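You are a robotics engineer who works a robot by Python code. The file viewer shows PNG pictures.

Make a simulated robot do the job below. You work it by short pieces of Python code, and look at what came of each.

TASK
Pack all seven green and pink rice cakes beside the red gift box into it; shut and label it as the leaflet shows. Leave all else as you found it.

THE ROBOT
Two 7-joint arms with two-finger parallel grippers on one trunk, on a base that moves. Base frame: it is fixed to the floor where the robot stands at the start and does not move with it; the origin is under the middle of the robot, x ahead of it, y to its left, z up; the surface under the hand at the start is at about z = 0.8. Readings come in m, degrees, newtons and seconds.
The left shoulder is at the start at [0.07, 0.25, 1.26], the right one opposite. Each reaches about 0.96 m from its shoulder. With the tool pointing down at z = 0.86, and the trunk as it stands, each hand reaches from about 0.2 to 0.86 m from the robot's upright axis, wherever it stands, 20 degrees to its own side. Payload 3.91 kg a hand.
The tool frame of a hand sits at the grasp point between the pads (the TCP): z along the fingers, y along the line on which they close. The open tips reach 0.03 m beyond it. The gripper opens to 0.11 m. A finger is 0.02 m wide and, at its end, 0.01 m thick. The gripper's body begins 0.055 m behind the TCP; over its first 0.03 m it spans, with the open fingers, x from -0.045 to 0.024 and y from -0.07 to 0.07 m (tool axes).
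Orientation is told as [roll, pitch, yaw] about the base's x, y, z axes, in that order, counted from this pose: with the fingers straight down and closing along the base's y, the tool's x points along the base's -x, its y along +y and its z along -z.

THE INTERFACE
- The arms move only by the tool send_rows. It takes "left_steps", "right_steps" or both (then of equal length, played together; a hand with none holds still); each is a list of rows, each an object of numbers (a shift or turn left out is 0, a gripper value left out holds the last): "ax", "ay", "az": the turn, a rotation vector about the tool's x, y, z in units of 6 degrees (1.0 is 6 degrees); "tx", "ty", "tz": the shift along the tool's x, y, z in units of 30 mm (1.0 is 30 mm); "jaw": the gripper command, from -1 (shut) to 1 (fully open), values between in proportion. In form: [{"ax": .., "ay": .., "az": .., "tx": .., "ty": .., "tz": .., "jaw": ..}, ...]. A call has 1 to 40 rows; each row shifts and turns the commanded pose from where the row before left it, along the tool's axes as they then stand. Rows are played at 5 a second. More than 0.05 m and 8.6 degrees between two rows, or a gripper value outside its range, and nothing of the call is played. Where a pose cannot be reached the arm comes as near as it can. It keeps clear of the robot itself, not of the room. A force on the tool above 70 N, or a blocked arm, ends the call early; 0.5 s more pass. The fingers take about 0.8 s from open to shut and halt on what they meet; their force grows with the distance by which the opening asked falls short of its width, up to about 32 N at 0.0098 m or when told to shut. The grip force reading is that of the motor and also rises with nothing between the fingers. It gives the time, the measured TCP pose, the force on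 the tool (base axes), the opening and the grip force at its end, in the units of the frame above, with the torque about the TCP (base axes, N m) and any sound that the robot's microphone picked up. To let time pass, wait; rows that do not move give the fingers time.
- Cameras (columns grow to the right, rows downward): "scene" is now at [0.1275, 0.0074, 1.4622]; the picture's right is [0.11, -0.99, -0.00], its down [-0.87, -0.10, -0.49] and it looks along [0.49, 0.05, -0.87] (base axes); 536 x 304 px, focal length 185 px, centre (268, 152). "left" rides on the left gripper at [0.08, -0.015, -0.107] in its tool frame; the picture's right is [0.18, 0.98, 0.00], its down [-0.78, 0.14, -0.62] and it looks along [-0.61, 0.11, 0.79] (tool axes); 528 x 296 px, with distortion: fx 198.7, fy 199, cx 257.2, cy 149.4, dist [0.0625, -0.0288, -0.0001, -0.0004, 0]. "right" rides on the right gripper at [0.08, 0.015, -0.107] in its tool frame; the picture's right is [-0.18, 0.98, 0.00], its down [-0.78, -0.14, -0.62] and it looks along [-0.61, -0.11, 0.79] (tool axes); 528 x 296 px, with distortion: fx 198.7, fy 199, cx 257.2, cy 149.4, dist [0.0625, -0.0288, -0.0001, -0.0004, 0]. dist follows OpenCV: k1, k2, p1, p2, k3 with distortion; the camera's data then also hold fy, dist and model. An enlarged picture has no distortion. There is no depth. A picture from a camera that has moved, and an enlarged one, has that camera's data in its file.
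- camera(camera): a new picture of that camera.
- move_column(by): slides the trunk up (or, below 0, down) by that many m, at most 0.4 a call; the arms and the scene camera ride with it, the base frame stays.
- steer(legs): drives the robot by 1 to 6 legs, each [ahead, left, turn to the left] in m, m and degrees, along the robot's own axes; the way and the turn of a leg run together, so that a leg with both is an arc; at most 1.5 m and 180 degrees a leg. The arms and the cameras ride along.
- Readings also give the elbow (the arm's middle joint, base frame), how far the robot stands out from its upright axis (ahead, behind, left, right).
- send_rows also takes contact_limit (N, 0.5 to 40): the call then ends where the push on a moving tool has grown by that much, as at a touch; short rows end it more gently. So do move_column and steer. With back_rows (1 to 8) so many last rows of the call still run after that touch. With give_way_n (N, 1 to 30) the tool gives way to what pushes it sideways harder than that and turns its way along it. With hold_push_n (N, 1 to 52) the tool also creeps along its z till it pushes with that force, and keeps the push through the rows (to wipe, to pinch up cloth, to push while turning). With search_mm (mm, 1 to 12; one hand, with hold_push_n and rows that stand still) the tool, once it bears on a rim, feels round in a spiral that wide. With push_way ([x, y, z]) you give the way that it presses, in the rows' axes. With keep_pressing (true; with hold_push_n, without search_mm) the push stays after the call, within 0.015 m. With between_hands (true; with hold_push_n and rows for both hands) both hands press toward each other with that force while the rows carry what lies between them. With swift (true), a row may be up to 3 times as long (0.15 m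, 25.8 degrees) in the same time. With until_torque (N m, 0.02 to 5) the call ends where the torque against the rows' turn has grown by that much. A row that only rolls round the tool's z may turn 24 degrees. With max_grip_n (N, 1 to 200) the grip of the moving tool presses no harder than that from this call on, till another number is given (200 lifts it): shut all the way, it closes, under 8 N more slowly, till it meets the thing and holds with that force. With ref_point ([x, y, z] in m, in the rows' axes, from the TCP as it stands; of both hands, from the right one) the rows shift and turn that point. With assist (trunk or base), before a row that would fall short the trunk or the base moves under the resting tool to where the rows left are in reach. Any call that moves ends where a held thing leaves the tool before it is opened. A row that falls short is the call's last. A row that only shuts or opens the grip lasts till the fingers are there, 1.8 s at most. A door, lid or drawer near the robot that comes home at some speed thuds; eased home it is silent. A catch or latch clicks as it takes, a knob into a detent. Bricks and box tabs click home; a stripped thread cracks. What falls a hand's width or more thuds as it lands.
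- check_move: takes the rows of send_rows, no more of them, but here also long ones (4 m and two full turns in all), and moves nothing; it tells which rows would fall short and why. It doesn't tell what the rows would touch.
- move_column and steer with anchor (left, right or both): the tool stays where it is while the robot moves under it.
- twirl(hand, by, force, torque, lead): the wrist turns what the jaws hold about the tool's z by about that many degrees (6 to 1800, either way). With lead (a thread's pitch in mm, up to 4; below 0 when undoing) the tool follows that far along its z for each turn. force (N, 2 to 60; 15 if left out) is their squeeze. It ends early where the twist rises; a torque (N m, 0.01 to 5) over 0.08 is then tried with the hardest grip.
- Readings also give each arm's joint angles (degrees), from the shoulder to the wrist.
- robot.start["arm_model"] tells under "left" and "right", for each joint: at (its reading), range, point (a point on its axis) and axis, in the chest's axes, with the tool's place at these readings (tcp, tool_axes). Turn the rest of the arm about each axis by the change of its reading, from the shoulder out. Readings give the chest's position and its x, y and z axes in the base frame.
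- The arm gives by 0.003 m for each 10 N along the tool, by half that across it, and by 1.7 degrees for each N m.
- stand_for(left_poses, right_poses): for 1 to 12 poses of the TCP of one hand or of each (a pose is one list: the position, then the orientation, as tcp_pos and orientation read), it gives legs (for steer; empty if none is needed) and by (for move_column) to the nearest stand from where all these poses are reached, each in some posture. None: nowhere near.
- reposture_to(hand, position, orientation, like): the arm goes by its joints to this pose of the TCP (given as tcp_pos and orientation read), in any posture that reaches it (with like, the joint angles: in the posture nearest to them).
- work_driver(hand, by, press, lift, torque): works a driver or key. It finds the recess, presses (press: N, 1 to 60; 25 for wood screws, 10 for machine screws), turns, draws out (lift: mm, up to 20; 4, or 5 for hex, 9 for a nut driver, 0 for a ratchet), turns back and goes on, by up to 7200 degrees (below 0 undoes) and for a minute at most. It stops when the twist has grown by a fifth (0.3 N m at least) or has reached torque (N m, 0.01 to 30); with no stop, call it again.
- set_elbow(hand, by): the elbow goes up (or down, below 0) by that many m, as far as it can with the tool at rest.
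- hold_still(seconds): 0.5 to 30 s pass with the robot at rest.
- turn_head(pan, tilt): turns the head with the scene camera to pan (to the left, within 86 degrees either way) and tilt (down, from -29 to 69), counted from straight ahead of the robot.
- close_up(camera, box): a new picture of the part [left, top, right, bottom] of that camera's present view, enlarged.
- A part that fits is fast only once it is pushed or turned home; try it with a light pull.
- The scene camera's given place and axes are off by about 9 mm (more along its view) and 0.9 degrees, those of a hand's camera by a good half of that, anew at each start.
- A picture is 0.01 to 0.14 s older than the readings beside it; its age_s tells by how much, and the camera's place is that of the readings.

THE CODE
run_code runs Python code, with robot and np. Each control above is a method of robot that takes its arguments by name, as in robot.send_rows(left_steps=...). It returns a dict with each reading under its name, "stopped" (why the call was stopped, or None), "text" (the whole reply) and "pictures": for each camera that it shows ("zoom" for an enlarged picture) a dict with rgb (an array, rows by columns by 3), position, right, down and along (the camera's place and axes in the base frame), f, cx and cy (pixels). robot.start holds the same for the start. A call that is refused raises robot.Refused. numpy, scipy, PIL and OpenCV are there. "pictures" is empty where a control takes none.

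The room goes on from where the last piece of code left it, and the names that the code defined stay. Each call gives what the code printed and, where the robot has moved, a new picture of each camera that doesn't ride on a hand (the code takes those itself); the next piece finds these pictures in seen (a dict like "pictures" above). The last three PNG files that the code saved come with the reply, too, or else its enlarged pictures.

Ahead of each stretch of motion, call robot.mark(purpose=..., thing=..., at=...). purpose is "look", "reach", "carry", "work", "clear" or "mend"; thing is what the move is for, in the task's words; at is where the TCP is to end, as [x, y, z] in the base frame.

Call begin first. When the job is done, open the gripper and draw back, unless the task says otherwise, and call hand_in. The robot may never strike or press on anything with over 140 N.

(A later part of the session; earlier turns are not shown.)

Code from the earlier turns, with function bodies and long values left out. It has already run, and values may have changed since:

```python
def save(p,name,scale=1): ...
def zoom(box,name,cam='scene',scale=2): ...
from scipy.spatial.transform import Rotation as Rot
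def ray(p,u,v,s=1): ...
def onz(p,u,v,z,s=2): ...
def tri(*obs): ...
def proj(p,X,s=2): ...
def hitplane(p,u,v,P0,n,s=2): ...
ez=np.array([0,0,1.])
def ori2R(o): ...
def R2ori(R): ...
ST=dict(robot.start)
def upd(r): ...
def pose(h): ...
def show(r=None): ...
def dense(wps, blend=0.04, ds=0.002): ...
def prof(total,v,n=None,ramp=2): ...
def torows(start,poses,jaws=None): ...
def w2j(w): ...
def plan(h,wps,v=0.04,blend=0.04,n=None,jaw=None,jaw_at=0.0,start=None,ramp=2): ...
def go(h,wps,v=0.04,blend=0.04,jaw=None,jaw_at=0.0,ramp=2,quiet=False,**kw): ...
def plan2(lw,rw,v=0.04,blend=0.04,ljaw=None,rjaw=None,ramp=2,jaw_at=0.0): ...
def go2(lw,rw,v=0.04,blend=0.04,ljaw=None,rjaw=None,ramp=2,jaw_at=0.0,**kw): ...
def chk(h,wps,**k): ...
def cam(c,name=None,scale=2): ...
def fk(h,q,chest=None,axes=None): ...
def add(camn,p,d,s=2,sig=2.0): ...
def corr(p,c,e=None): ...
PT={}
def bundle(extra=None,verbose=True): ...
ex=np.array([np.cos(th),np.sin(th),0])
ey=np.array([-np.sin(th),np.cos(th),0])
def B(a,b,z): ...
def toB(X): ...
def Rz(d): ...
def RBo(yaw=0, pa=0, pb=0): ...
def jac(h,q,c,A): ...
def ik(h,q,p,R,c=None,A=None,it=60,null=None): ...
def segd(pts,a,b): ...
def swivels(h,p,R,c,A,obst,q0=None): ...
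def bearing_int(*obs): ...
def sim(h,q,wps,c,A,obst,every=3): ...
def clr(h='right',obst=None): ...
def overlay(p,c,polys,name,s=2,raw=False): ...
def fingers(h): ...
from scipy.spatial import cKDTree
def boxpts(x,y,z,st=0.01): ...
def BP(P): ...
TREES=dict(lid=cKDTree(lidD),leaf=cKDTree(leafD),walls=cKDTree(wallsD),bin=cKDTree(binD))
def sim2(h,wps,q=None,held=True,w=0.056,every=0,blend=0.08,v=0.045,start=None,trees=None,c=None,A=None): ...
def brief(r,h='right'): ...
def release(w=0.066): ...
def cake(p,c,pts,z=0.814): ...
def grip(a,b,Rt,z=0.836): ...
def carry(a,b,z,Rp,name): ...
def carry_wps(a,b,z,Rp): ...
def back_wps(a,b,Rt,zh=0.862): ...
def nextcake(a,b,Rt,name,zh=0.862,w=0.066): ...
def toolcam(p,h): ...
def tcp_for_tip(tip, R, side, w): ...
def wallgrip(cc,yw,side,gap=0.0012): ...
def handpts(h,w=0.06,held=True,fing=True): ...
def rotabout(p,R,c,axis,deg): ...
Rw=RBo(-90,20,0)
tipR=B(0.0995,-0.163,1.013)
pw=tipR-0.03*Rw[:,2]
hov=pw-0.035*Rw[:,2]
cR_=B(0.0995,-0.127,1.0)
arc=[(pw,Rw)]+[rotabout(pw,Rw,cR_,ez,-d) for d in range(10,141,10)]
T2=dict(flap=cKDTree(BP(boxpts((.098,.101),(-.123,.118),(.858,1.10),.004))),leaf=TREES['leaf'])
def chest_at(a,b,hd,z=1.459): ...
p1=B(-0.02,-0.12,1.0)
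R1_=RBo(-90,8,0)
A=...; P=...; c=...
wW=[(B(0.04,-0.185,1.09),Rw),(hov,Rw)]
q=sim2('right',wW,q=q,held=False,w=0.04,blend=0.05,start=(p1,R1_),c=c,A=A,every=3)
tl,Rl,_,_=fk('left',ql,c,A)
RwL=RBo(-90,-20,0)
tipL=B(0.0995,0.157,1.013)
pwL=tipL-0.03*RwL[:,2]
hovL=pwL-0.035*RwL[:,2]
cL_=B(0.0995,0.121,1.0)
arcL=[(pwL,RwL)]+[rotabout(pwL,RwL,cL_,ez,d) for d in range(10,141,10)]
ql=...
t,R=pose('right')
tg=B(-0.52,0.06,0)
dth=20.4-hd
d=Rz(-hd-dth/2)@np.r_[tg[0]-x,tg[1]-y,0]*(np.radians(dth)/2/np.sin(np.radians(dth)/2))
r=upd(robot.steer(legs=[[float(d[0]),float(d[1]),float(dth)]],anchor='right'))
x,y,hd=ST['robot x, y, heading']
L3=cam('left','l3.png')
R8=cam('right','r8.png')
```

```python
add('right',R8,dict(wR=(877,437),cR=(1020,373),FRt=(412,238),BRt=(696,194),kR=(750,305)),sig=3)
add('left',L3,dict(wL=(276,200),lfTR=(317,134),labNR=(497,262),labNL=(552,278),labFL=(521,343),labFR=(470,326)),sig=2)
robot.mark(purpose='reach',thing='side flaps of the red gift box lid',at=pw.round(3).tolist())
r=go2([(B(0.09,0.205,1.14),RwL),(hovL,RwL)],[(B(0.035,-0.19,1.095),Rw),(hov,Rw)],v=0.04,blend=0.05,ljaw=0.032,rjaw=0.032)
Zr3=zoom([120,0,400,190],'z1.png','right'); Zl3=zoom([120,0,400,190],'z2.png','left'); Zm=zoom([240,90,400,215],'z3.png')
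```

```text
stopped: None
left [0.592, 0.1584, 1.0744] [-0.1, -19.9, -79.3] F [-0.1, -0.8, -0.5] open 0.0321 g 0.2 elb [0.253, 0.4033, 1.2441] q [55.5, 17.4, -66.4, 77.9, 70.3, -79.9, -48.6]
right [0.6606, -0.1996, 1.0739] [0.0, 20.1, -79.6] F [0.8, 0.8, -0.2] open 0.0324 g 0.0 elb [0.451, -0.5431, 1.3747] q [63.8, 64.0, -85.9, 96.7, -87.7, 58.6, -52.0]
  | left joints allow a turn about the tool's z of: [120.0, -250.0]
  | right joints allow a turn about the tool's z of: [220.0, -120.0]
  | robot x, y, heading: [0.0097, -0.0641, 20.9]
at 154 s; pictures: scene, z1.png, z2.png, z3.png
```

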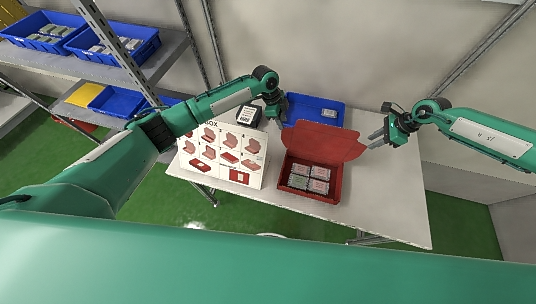

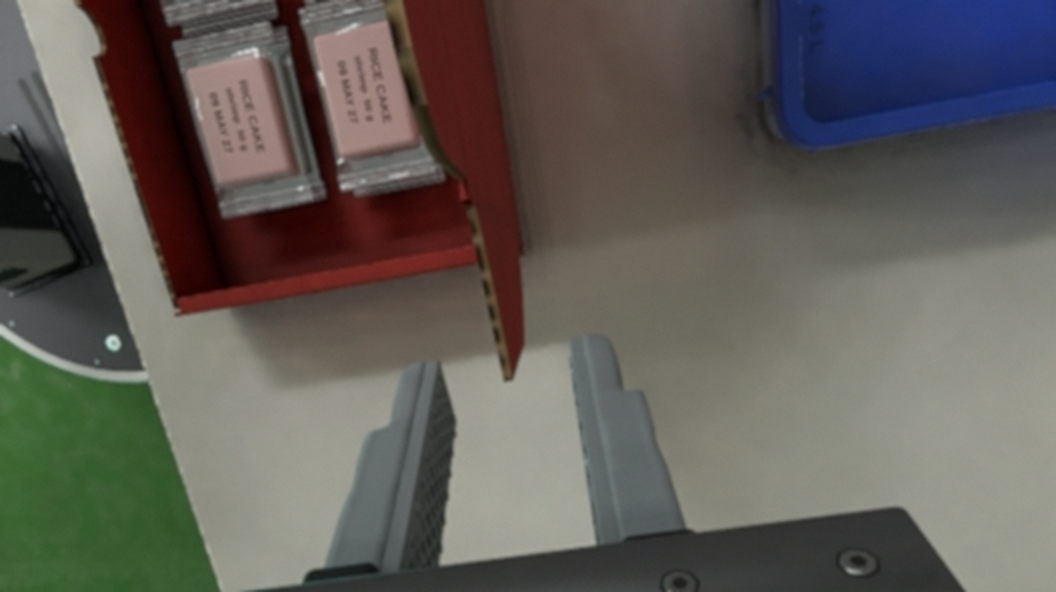

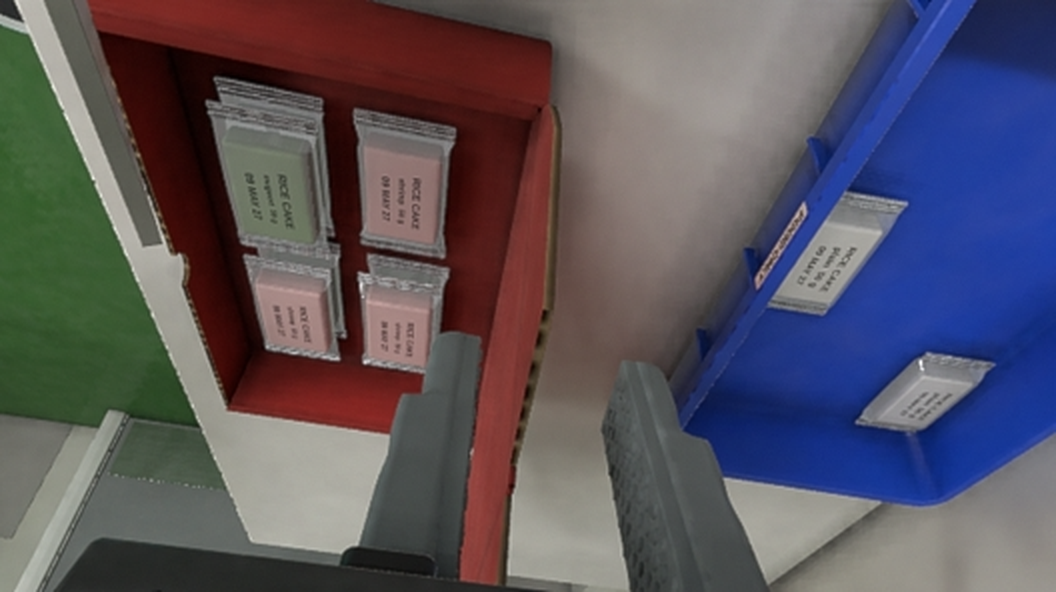

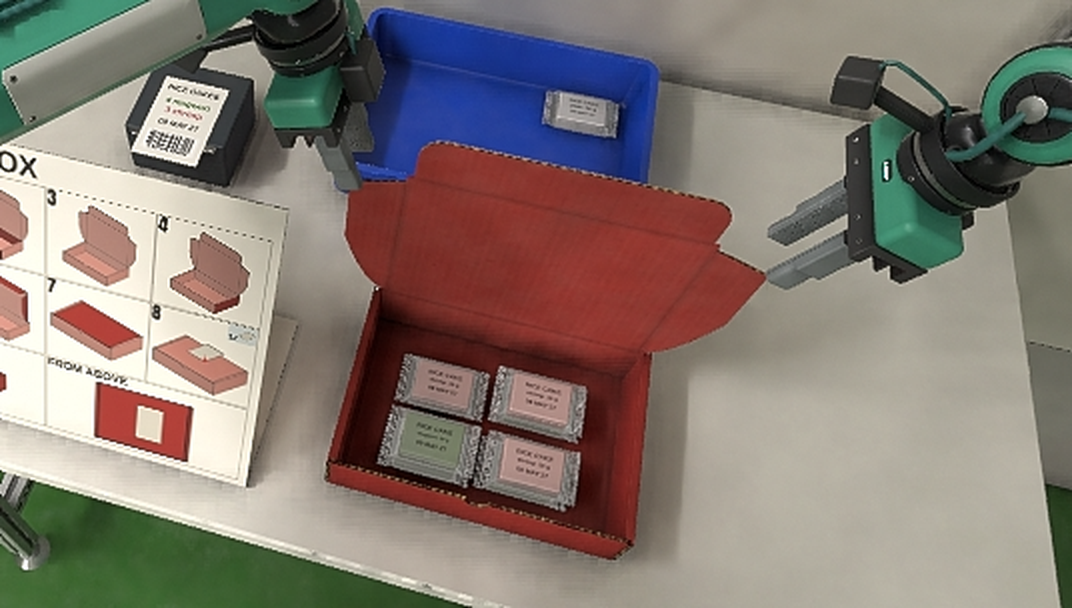

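```python
add('right',Zr3,dict(wR=(509,379),FRt=(176,314),kR=(523,345)),sig=2.5)
add('scene',Zm,dict(wR=(767,277),wL=(350,182),cR=(719,247),FLt=(327,461),FRt=(634,541),FLb=(326,481),FRb=(617,558),BLt=(374,286),BRt=(651,353),lfTR=(288,210),lfBR=(248,486),labFL=(168,76),labFR=(230,89),labNR=(196,166),labNL=(132,151)),sig=2)
add('left',Zl3,dict(wL=(549,309),BLt=(551,103),notch=(186,272)),sig=3)
bundle(lambda P,E:[(P[n][2]-P['FLb'][2])/0.002 for n in('FRb','tabFR','dspBotR')],False)
for k in('wL','wR','kL','kR','cL','cR','FLt','FRt','BLt','BRt','FLb','FRb','notch','labNR','labNL','labFR','labFL','lfTR'): print(k,toB(PT[k]))
Zn=zoom([296,128,366,168],'z1.png'); Zo=zoom([265,115,335,165],'z2.png')
overlay(Zr3,'right',[[PT['wR'],PT['kR']],[PT['cR']],[B(0.0995,-0.127,1.041),B(0.0995,-0.127,0.86)]],'z3.png')
```

```text
scene [ -1.321  -11.126   10.9106] [0.0601 0.3655 0.8289]
left [-6.1204  0.8285  4.8388] [ 0.1856 -0.1593  0.0452]
right [ 1.8229  1.1127 -9.8052] [-0.1055  0.5024  0.1926]
wL [0.0987 0.1728 1.0265]
wR [ 0.0981 -0.178   1.0269]
kL [0.0986 0.1729 0.9437]
kR [ 0.0978 -0.179   0.943 ]
cL [0.1011 0.1251 1.0488]
cR [ 0.0984 -0.1287  1.0516]
FLt [-0.0973  0.136   0.872 ]
FRt [-0.0948 -0.1412  0.8629]
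BLt [0.0999 0.1369 0.8609]
BRt [ 0.0986 -0.1431  0.8607]
FLb [-0.0941  0.1371  0.8033]
FRb [-0.0939 -0.1425  0.8036]
notch [-0.0965 -0.0029  0.8585]
labNR [0.1854 0.358  0.8753]
labNL [0.1862 0.4337 0.8765]
labFR [0.2978 0.3554 0.8782]
labFL [0.3002 0.4322 0.8773]
lfTR [0.0268 0.2097 1.0659]
at 154 s; pictures: z1.png, z2.png, z3.png
```

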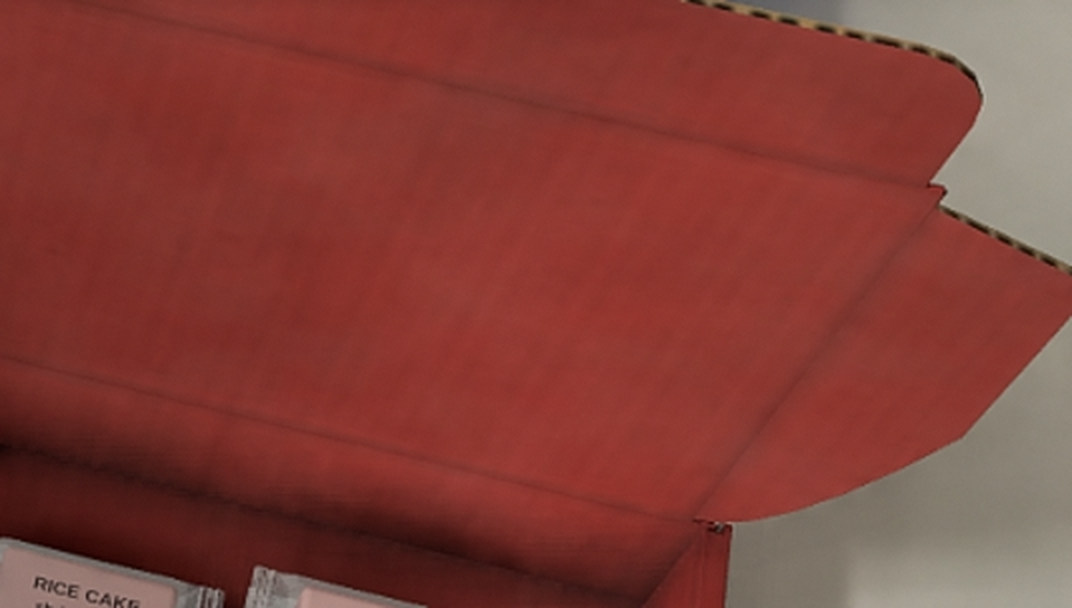

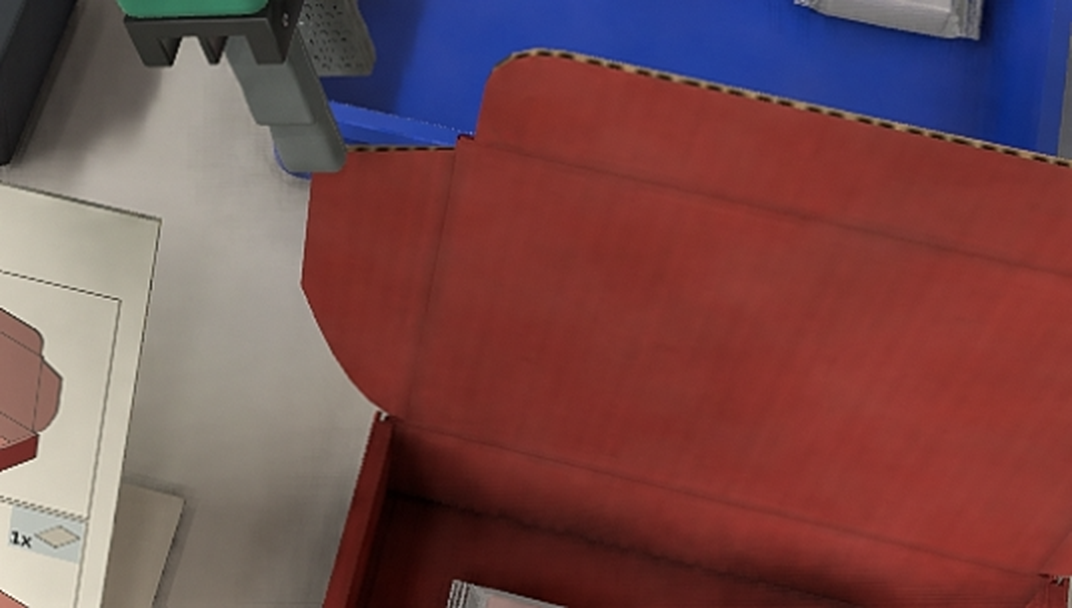

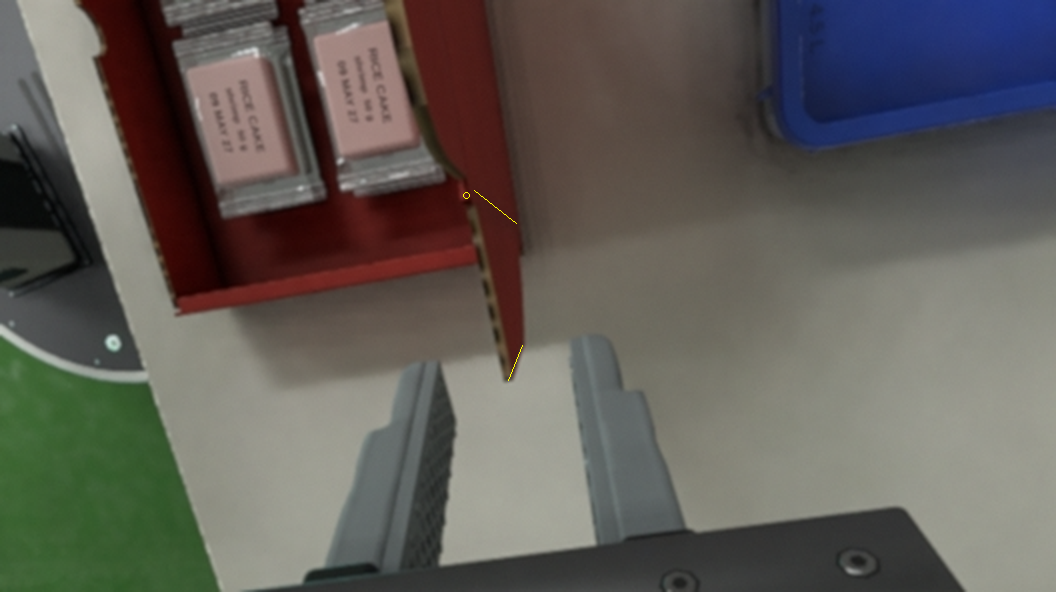

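```python
cn,co=corr(Zn,'scene'),corr(Zo,'scene')
for nm,p,pts in(('R',cn,[(695,520),(938,203),(945,188),(963,437),(850,492),(790,513),(730,521),(935,185),(900,42)]),('L',co,[(412,420),(456,147),(301,287),(340,365),(380,410),(476,135),(600,58)])):
    print(nm,[toB(hitplane(p,u,v,B(0.097,0,0),ex))[1:].round(4).tolist() for u,v in pts])
tipR=B(0.0983,-0.165,1.015); pw=tipR-0.03*Rw[:,2]; tipL=B(0.0988,0.160,1.015); pwL=tipL-0.03*RwL[:,2]
r=go2([(pwL,RwL)],[(pw,Rw)],v=0.015,ljaw=0.018,rjaw=0.018)
r=upd(robot.send_rows(left_steps=[dict(jaw=w2j(0.005)),{},{}],right_steps=[dict(jaw=w2j(0.005)),{},{}])); show(r); print(ST['left_torque'],ST['right_torque'])
Zr4=zoom([170,60,340,190],'z1.png','right'); Zl4=zoom([170,60,340,190],'z2.png','left')
```

```text
R [[-0.1305, 0.8619], [-0.1302, 1.0456], [-0.1292, 1.0523], [-0.1792, 0.9423], [-0.1639, 0.8992], [-0.1534, 0.8793], [-0.1398, 0.8663], [-0.1266, 1.0526], [-0.0977, 1.1035]]
L [[0.1224, 0.8644], [0.1256, 1.0458], [0.1734, 0.9412], [0.1546, 0.8929], [0.1359, 0.8662], [0.1198, 1.0545], [0.0868, 1.1053]]
stopped: None
left [0.5949, 0.1485, 1.0438] [0.3, -20.0, -79.7] F [-0.2, 0.1, 1.0] open 0.0181 g 0.0 elb [0.2523, 0.3879, 1.23] q [53.6, 15.6, -67.3, 74.7, 68.6, -76.9, -50.4]
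right [0.6569, -0.1908, 1.0451] [-0.3, 20.1, -79.8] F [-0.7, -0.5, -0.2] open 0.0176 g 0.0 elb [0.4555, -0.5324, 1.3619] q [61.4, 61.8, -86.6, 94.6, -89.0, 55.9, -52.0]
  | left joints allow a turn about the tool's z of: [120.0, -250.0]
  | right joints allow a turn about the tool's z of: [220.0, -120.0]
  | robot x, y, heading: [0.0097, -0.0641, 20.9]
stopped: None
left [0.5965, 0.1492, 1.0424] [0.2, -20.0, -79.7] F [0.9, 0.6, 0.4] open 0.0037 g 0.0 elb [0.2503, 0.3862, 1.2348] q [53.7, 15.5, -67.3, 74.4, 68.7, -76.9, -50.5]
right [0.6557, -0.1897, 1.0444] [0.2, 20.2, -79.5] F [0.1, -0.2, -0.2] open 0.0046 g 0.3 elb [0.4555, -0.5324, 1.3619] q [61.4, 61.8, -86.6, 94.9, -89.6, 55.7, -51.6]
  | left joints allow a turn about the tool's z of: [120.0, -250.0]
  | right joints allow a turn about the tool's z of: [220.0, -120.0]
  | robot x, y, heading: [0.0097, -0.0641, 20.9]
[0.03, 0.02, 0.02] [0.01, 0.02, 0.01]
at 157 s; pictures: scene, z1.png, z2.png
```

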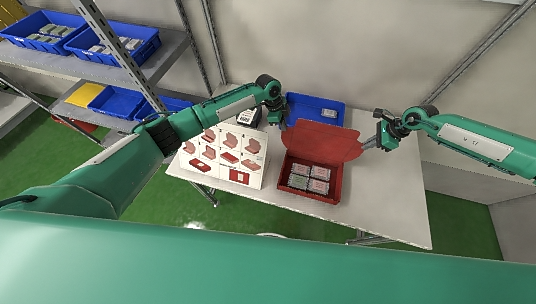

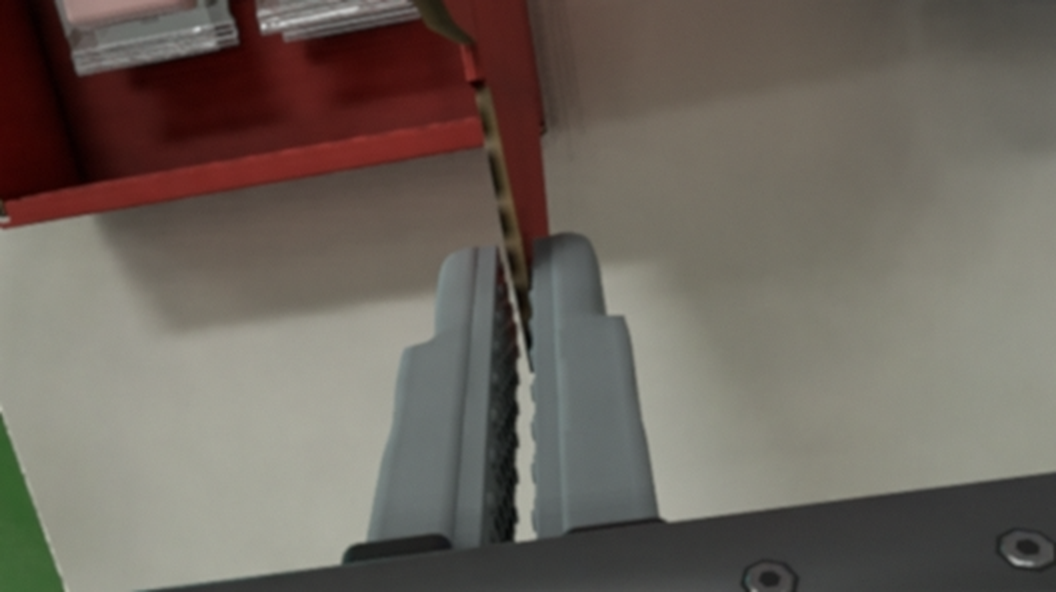

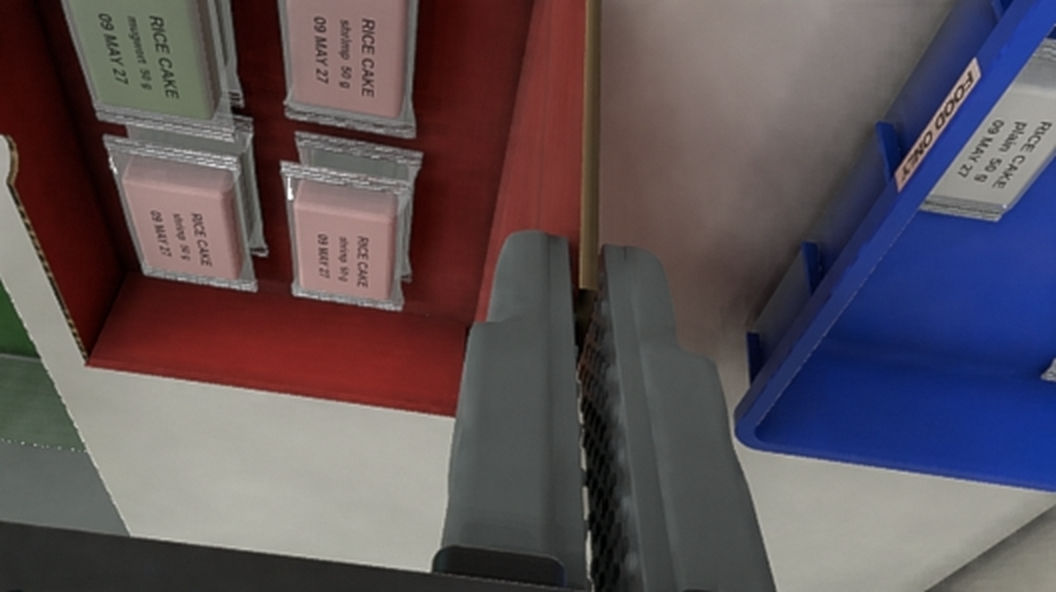

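```python
def arc_rows(h,c,axis,deg,step=7.0,start=None,still=0):
    st=start or pose(h); ss=prof(abs(deg),step)*np.sign(deg)
    return torows(st,[rotabout(st[0],st[1],c,axis,d) for d in ss])+[{} for _ in range(still)]
def ft(h): return (np.array(ST[h+'_ft_force'])@np.array([ex,ey,ez]).T).round(1),(np.array(ST[h+'_torque'])@np.array([ex,ey,ez]).T).round(2)
cR_=B(0.0978,-0.130,1.0); cL_=B(0.0983,0.124,1.0)
robot.mark(purpose='work',thing='right side flap of the lid',at=rotabout(pw,Rw,cR_,ez,-135)[0].round(3).tolist())
r=upd(robot.send_rows(right_steps=arc_rows('right',cR_,ez,-75))); brief(r); print(ft('right'),ft('left'))
Zr5=zoom([120,0,400,190],'z1.png','right'); Zm=zoom([240,90,400,215],'z2.png')
```

```text
None | B [ 0.0524 -0.1432  1.0437] ori [0.0, 19.9, -154.4] F [-0.8, 0.6, 0.2] w 0.007 g 6.0 elb [-0.17 -0.47  1.34] []
(array([-0.7,  0.7,  0.2]), array([0.03, 0.05, 0.14])) (array([1.1, 0.1, 0.3]), array([0.02, 0.01, 0.  ]))
at 160 s; pictures: scene, z1.png, z2.png
```

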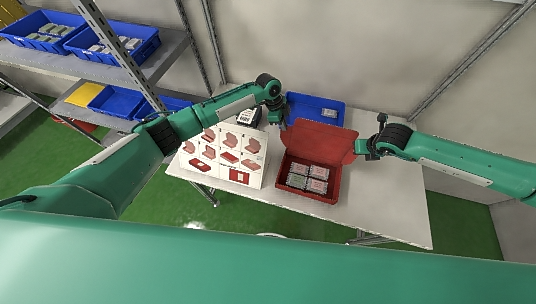

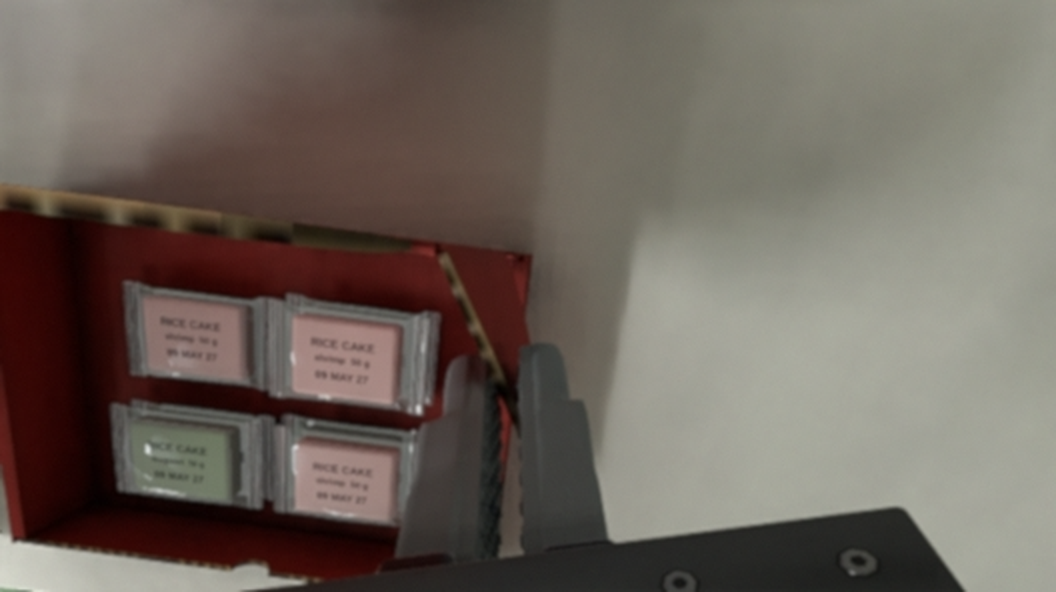

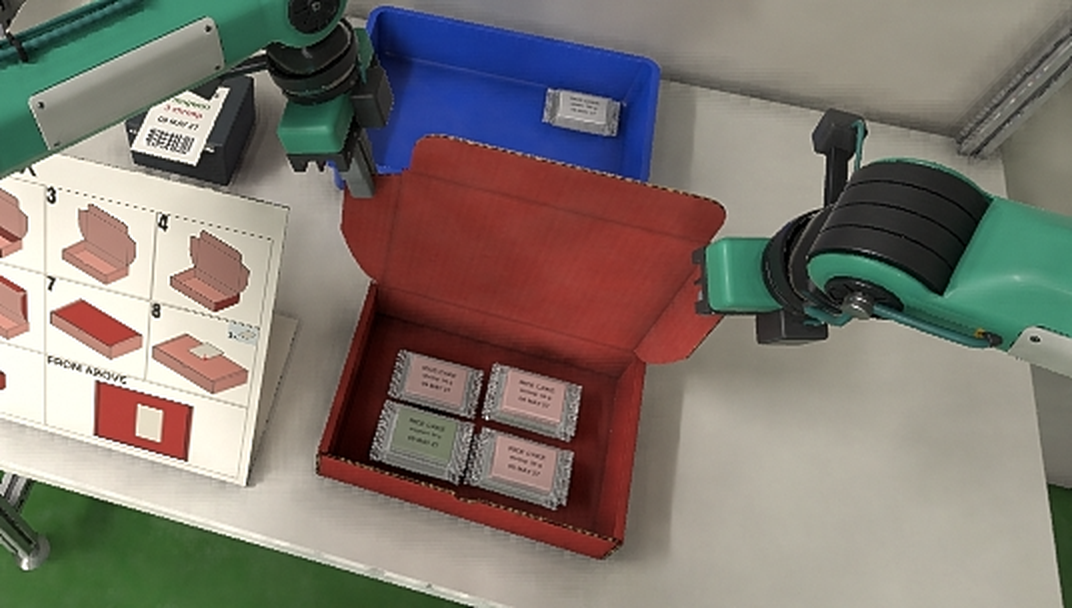

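```python
rows=arc_rows('right',cR_,ez,-62,step=6.0,still=3); rows[0]['jaw']=-1
r=upd(robot.send_rows(right_steps=rows,max_grip_n=20)); brief(r); print(ft('right'),ft('left'))
Zr5=zoom([120,0,400,190],'z1.png','right'); Zm=zoom([240,90,400,215],'z2.png'); Zl5=zoom([120,0,400,190],'z3.png','left')
```

```text
None | B [ 0.0674 -0.0952  1.0438] ori [-0.1, 20.3, 143.6] F [-0.1, -1.5, 3.1] w 0.002 g 19.7 elb [-0.12 -0.39  1.27] []
(array([-0.4, -1.5,  3.1]), array([ 0.05, -0.14,  0.19])) (array([-0.3,  1.1,  1. ]), array([ 0.03, -0.02, -0.02]))
at 163 s; pictures: scene, z1.png, z2.png, z3.png
```

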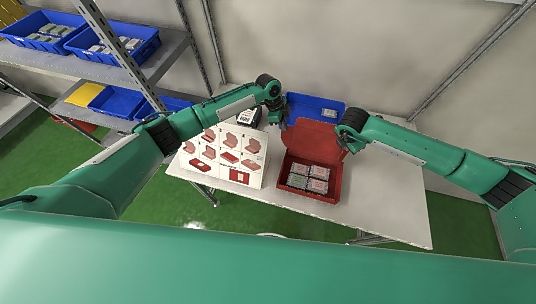

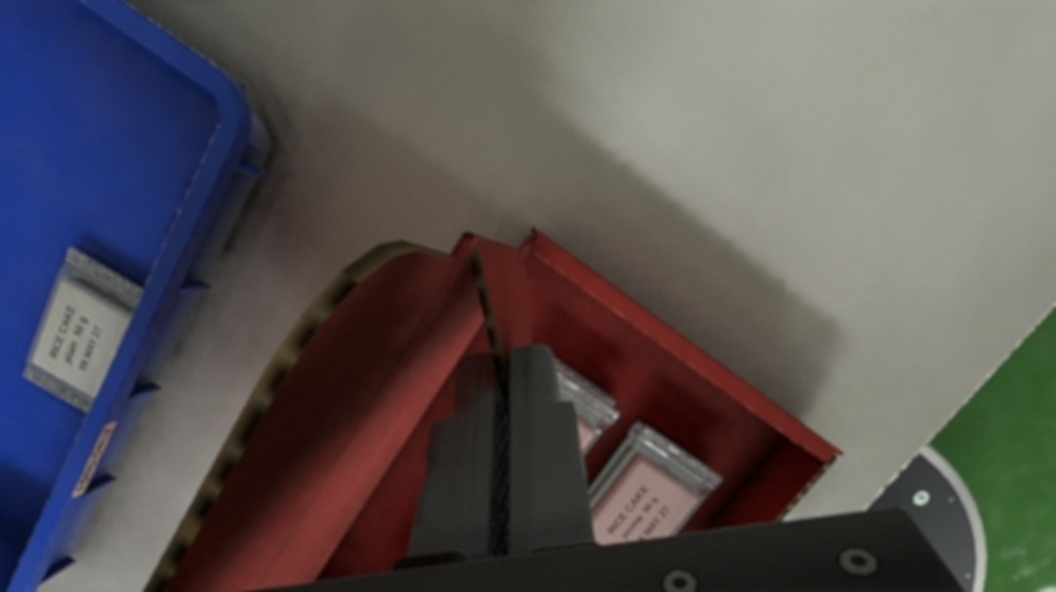

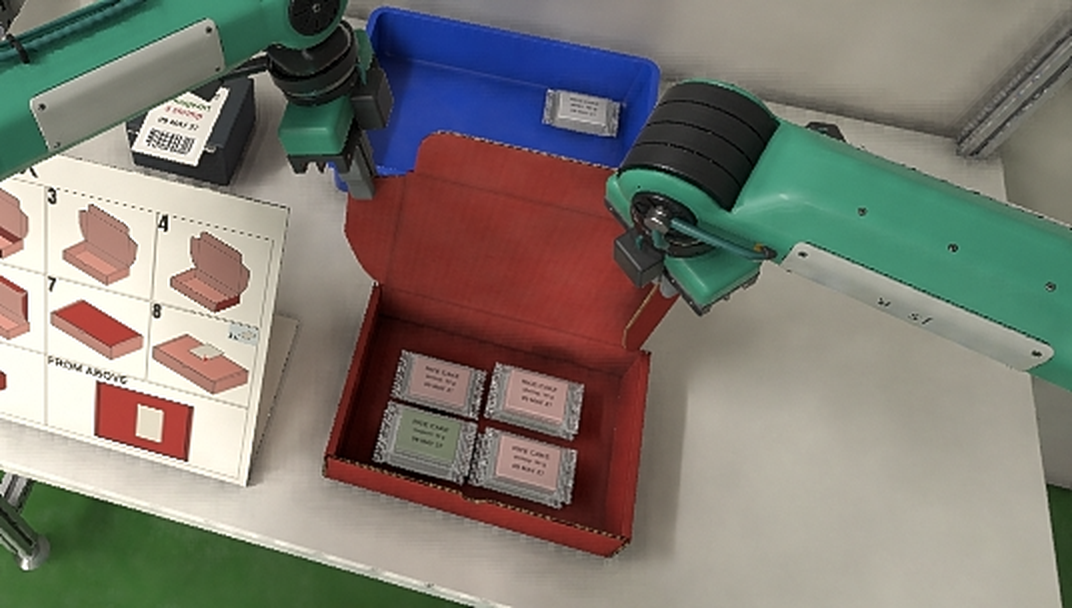

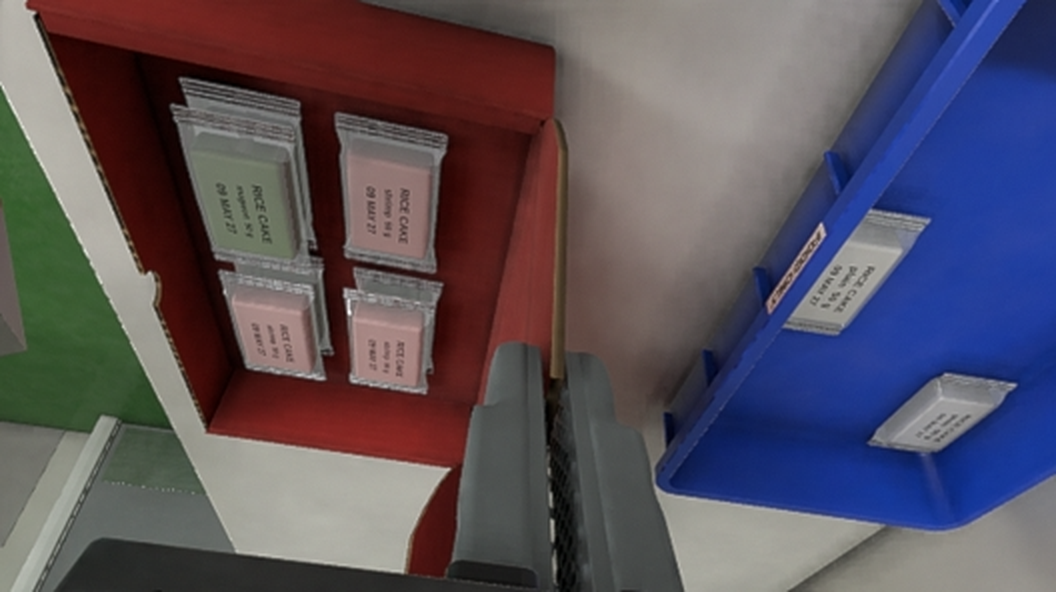

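```python
def tauc(h,c,axis): return float((np.array(ST[h+'_torque'])+np.cross(pose(h)[0]-c,ST[h+'_ft_force']))@axis)
print('tau',tauc('right',cR_,ez))
ang=137
for st in(28,14,12):
    r=upd(robot.send_rows(right_steps=arc_rows('right',cR_,ez,st,step=7.0,still=3))); ang-=st
    tc=tauc('right',cR_,ez); print(ang,round(tc,3),ft('right'),ft('left'))
    if tc<0.02: break
Zr5=zoom([120,0,400,190],'z1.png','right'); Zm=zoom([240,90,400,215],'z2.png')
```

```text
tau 0.2471877883560463
109 0.023 (array([ 1.2, -0.5,  2.8]), array([-0.06, -0.24,  0.02])) (array([-0.5, -0.1,  0.3]), array([-0.01,  0.02,  0.  ]))
95 0.048 (array([-0.7,  0.9,  0.8]), array([ 0.02, -0.03,  0.09])) (array([-0.6,  1.1,  0.1]), array([-0.01, -0.03,  0.01]))
83 0.047 (array([-1.2,  1.6,  0.7]), array([-0.02,  0.04,  0.13])) (array([ 0.6, -0.2,  0.1]), array([ 0.02,  0.01, -0.05]))
at 168 s; pictures: scene, z1.png, z2.png
```

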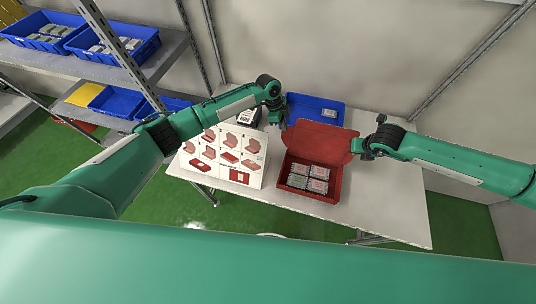

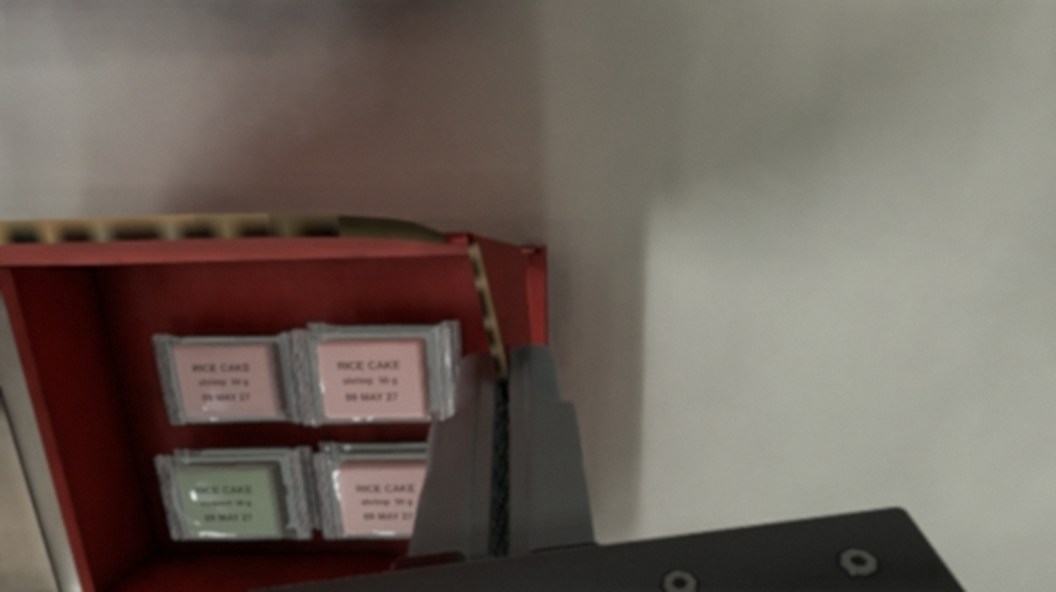

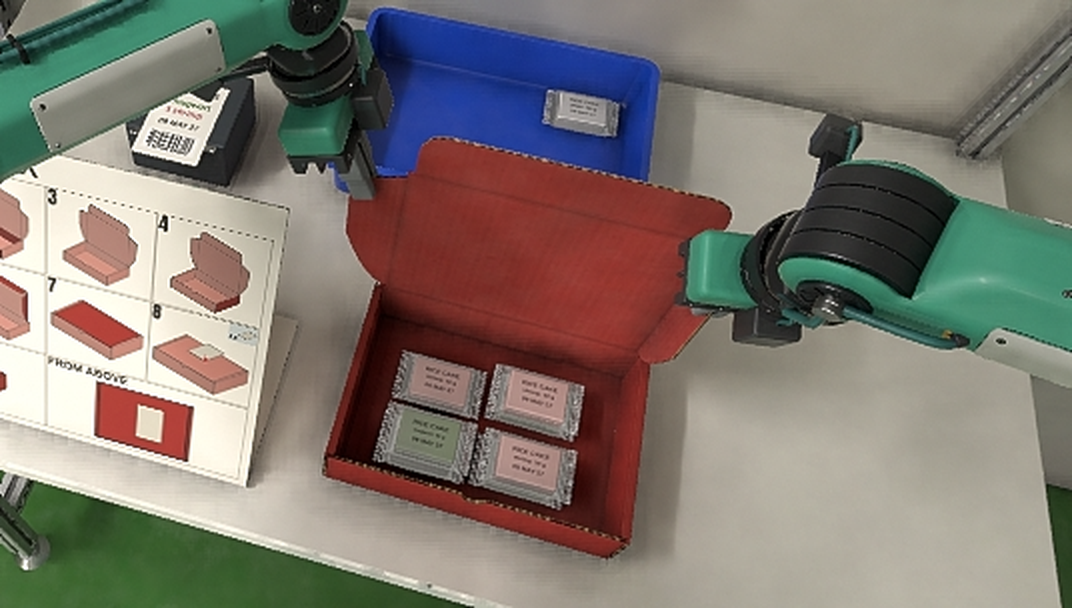

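```python
robot.mark(purpose='clear',thing='right side flap of the lid',at=pose('right')[0].round(3).tolist())
r=upd(robot.send_rows(right_steps=[dict(jaw=w2j(w)) for w in(0.012,0.024,0.036,0.048)]+[{},{}])); brief(r); print(ft('right'))
Zr5=zoom([120,0,400,190],'z1.png','right'); Zm=zoom([240,90,400,215],'z2.png')
```

```text
None | B [ 0.0512 -0.1362  1.0433] ori [-0.1, 20.3, -162.4] F [0.2, 0.6, 0.2] w 0.0483 g 0.1 elb [-0.17 -0.47  1.33] []
(array([0.3, 0.6, 0.2]), array([0.02, 0.02, 0.02]))
at 170 s; pictures: scene, z1.png, z2.png
```

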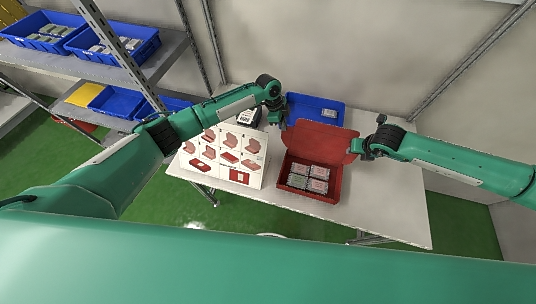

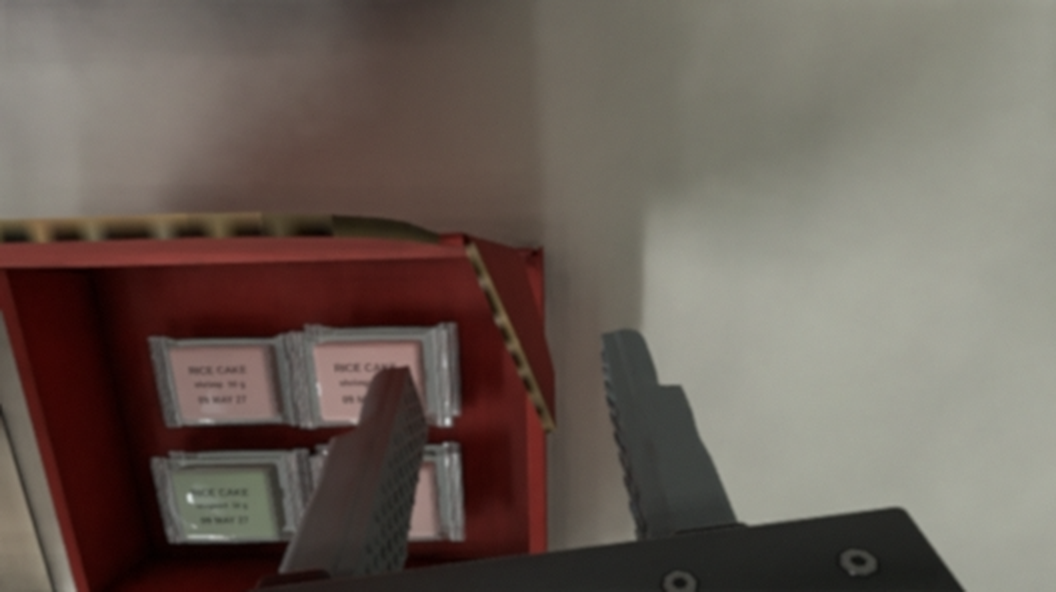

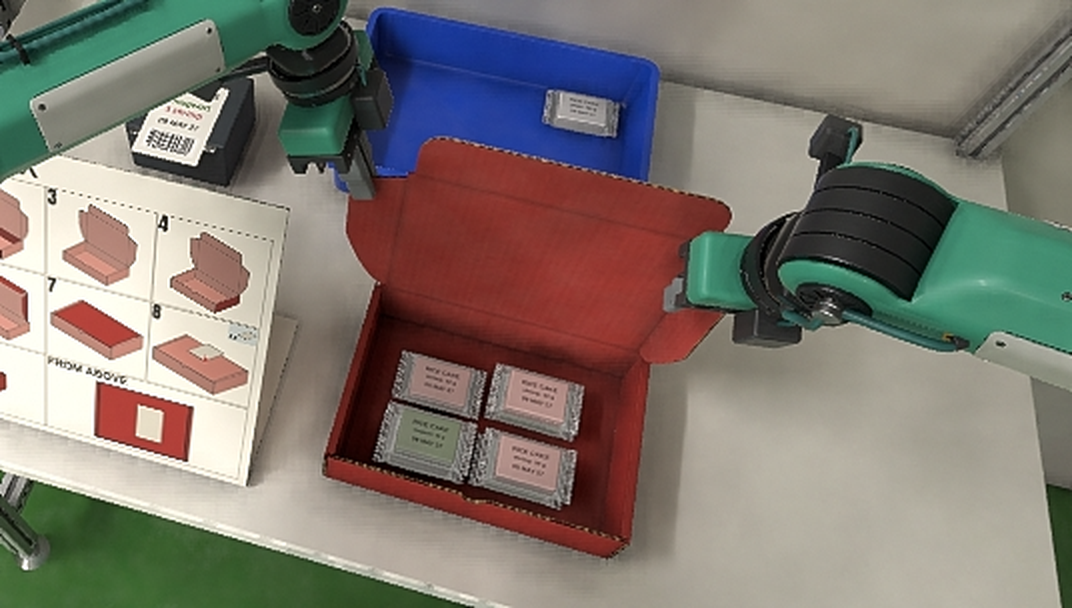

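```python
c5=corr(Zr5,'right'); a0=toB(onz(c5,470,246,1.045)); a1=toB(onz(c5,549,429,1.027)); d=a1-a0; print(a0,a1,'angle',np.degrees(np.arctan2(-d[0],-d[1])),np.linalg.norm(d[:2]))
print('lid top edge',toB(onz(c5,0,232,1.103)),toB(onz(c5,330,226,1.103)))
print('wall outer',toB(onz(c5,542,250,0.862)),toB(onz(c5,548,550,0.862)),'inner',toB(onz(c5,530,550,0.862)))
cm=corr(Zm,'scene'); print([toB(onz(cm,u,v,0.862)) for u,v in[(325,457),(631,539),(376,283)]])
```

```text
[ 0.0959 -0.1307  1.045 ] [ 0.052  -0.1456  1.027 ] angle 71.31027976913387 0.04633920575525271
lid top edge [ 0.0986 -0.0809  1.103 ] [ 0.0975 -0.1215  1.103 ]
wall outer [ 0.0967 -0.1426  0.862 ] [-0.0609 -0.141   0.862 ] inner [-0.0607 -0.131   0.862 ]
[array([-0.0931,  0.1409,  0.862 ]), array([-0.0927, -0.1377,  0.862 ]), array([0.1022, 0.1377, 0.862 ])]
at 170 s; pictures: none, as the robot has not moved
```

```python
cL_=B(0.0990,0.1245,1.0); print(toB(pose('left')[0]))
tl,Rl=pose('left')
ss=list(prof(138,7.0)); ss+= [138,138]+list(138-prof(50,7.5))
posesL=[rotabout(tl,Rl,cL_,ez,d) for d in ss]
robot.mark(purpose='work',thing='left side flap of the lid',at=posesL[-1][0].round(3).tolist())
rowsL=torows((tl,Rl),posesL); print(len(rowsL),robot.check_move(left_steps=rowsL[:40])['text'])
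r=upd(robot.send_rows(left_steps=[dict(jaw=-1)],right_steps=[dict(jaw=-1)],max_grip_n=20)); brief(r); brief(r,'left')
n=len(prof(138,7.0))+2
r=upd(robot.send_rows(left_steps=rowsL[:n])); brief(r,'left'); print(ft('left'),ft('right'),tauc('left',cL_,ez))
Zl6=zoom([120,0,400,190],'z1.png','left'); Zm=zoom([240,90,400,215],'z2.png')
```

```text
[0.1008 0.1693 1.0424]
33 every row is in reach
None | B [ 0.0509 -0.1351  1.0431] ori [-0.1, 20.2, -162.4] F [-1.0, 1.1, 1.2] w 0.0017 g 32.2 elb [-0.16 -0.47  1.33] []
None | B [0.1005 0.1689 1.0424] ori [0.5, -20.1, -79.7] F [2.3, -1.3, -0.3] w 0.0022 g 19.8 elb [-0.19  0.47  1.23] []
None | B [0.0671 0.0934 1.0437] ori [-0.2, -20.1, 57.8] F [-0.9, -3.4, -0.2] w 0.0021 g 20.4 elb [-0.24  0.31  1.15] []
(array([-1.5, -3.2, -0.2]), array([-0.32, -0.12, -0.47])) (array([1.6, 4.4, 0.9]), array([0.06, 0.08, 0.27])) -0.41514252508938826
at 178 s; pictures: scene, z1.png, z2.png
```

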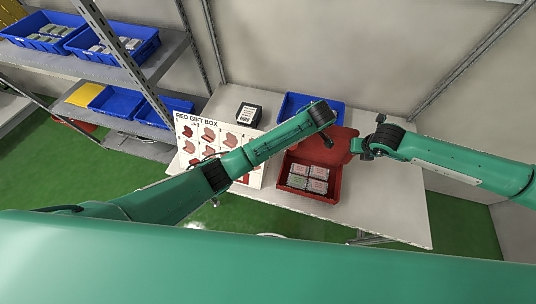

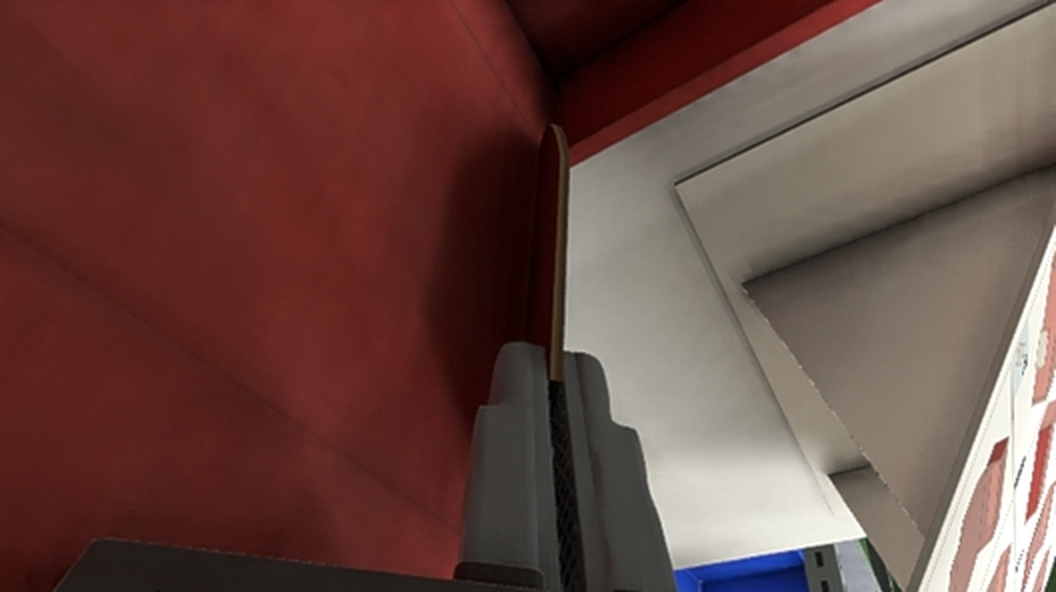

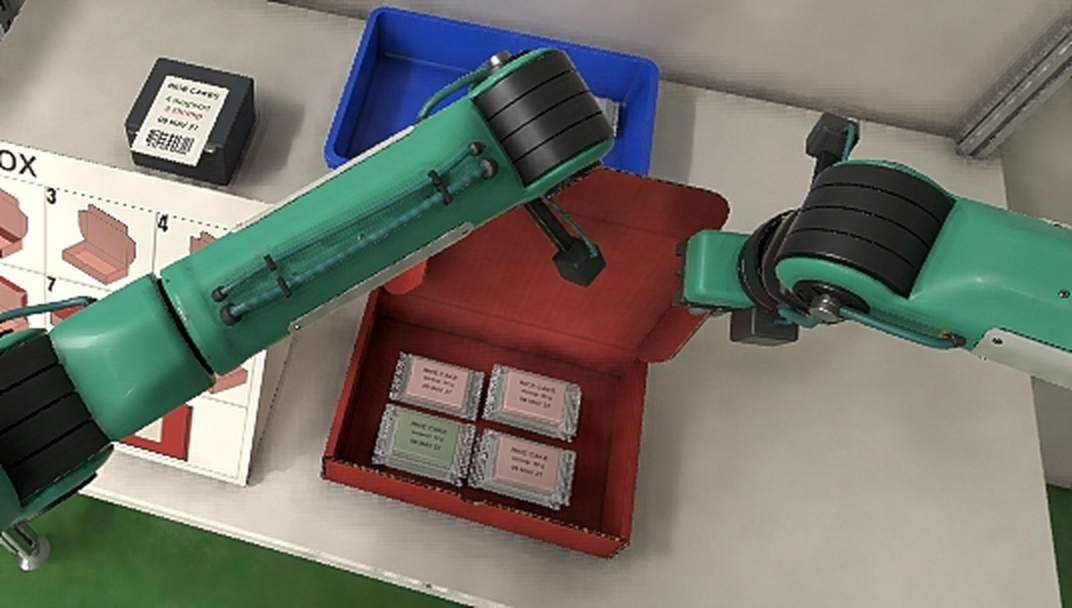

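```python
rows=arc_rows('left',cL_,ez,-45,step=7.5)
for i,w in zip((-4,-3,-2,-1),(0.01,0.02,0.035,0.05)): rows[i]['jaw']=w2j(w)
r=upd(robot.send_rows(left_steps=rows+[{},{}])); brief(r,'left'); print(ft('left'),ft('right'))
Zl6=zoom([120,0,400,190],'z1.png','left'); Zm=zoom([240,90,400,215],'z2.png'); Zr6=zoom([0,0,400,225],'z3.png','right')
```

```text
None | B [0.0533 0.1249 1.0426] ori [0.2, -19.8, 13.2] F [-0.4, 0.0, 0.0] w 0.0502 g 0.0 elb [-0.24  0.41  1.15] []
(array([-0.4,  0.1,  0. ]), array([0.  , 0.  , 0.01])) (array([-0.8,  0.2,  1.3]), array([ 0.02, -0.02,  0.04]))
at 180 s; pictures: scene, z1.png, z2.png, z3.png
```

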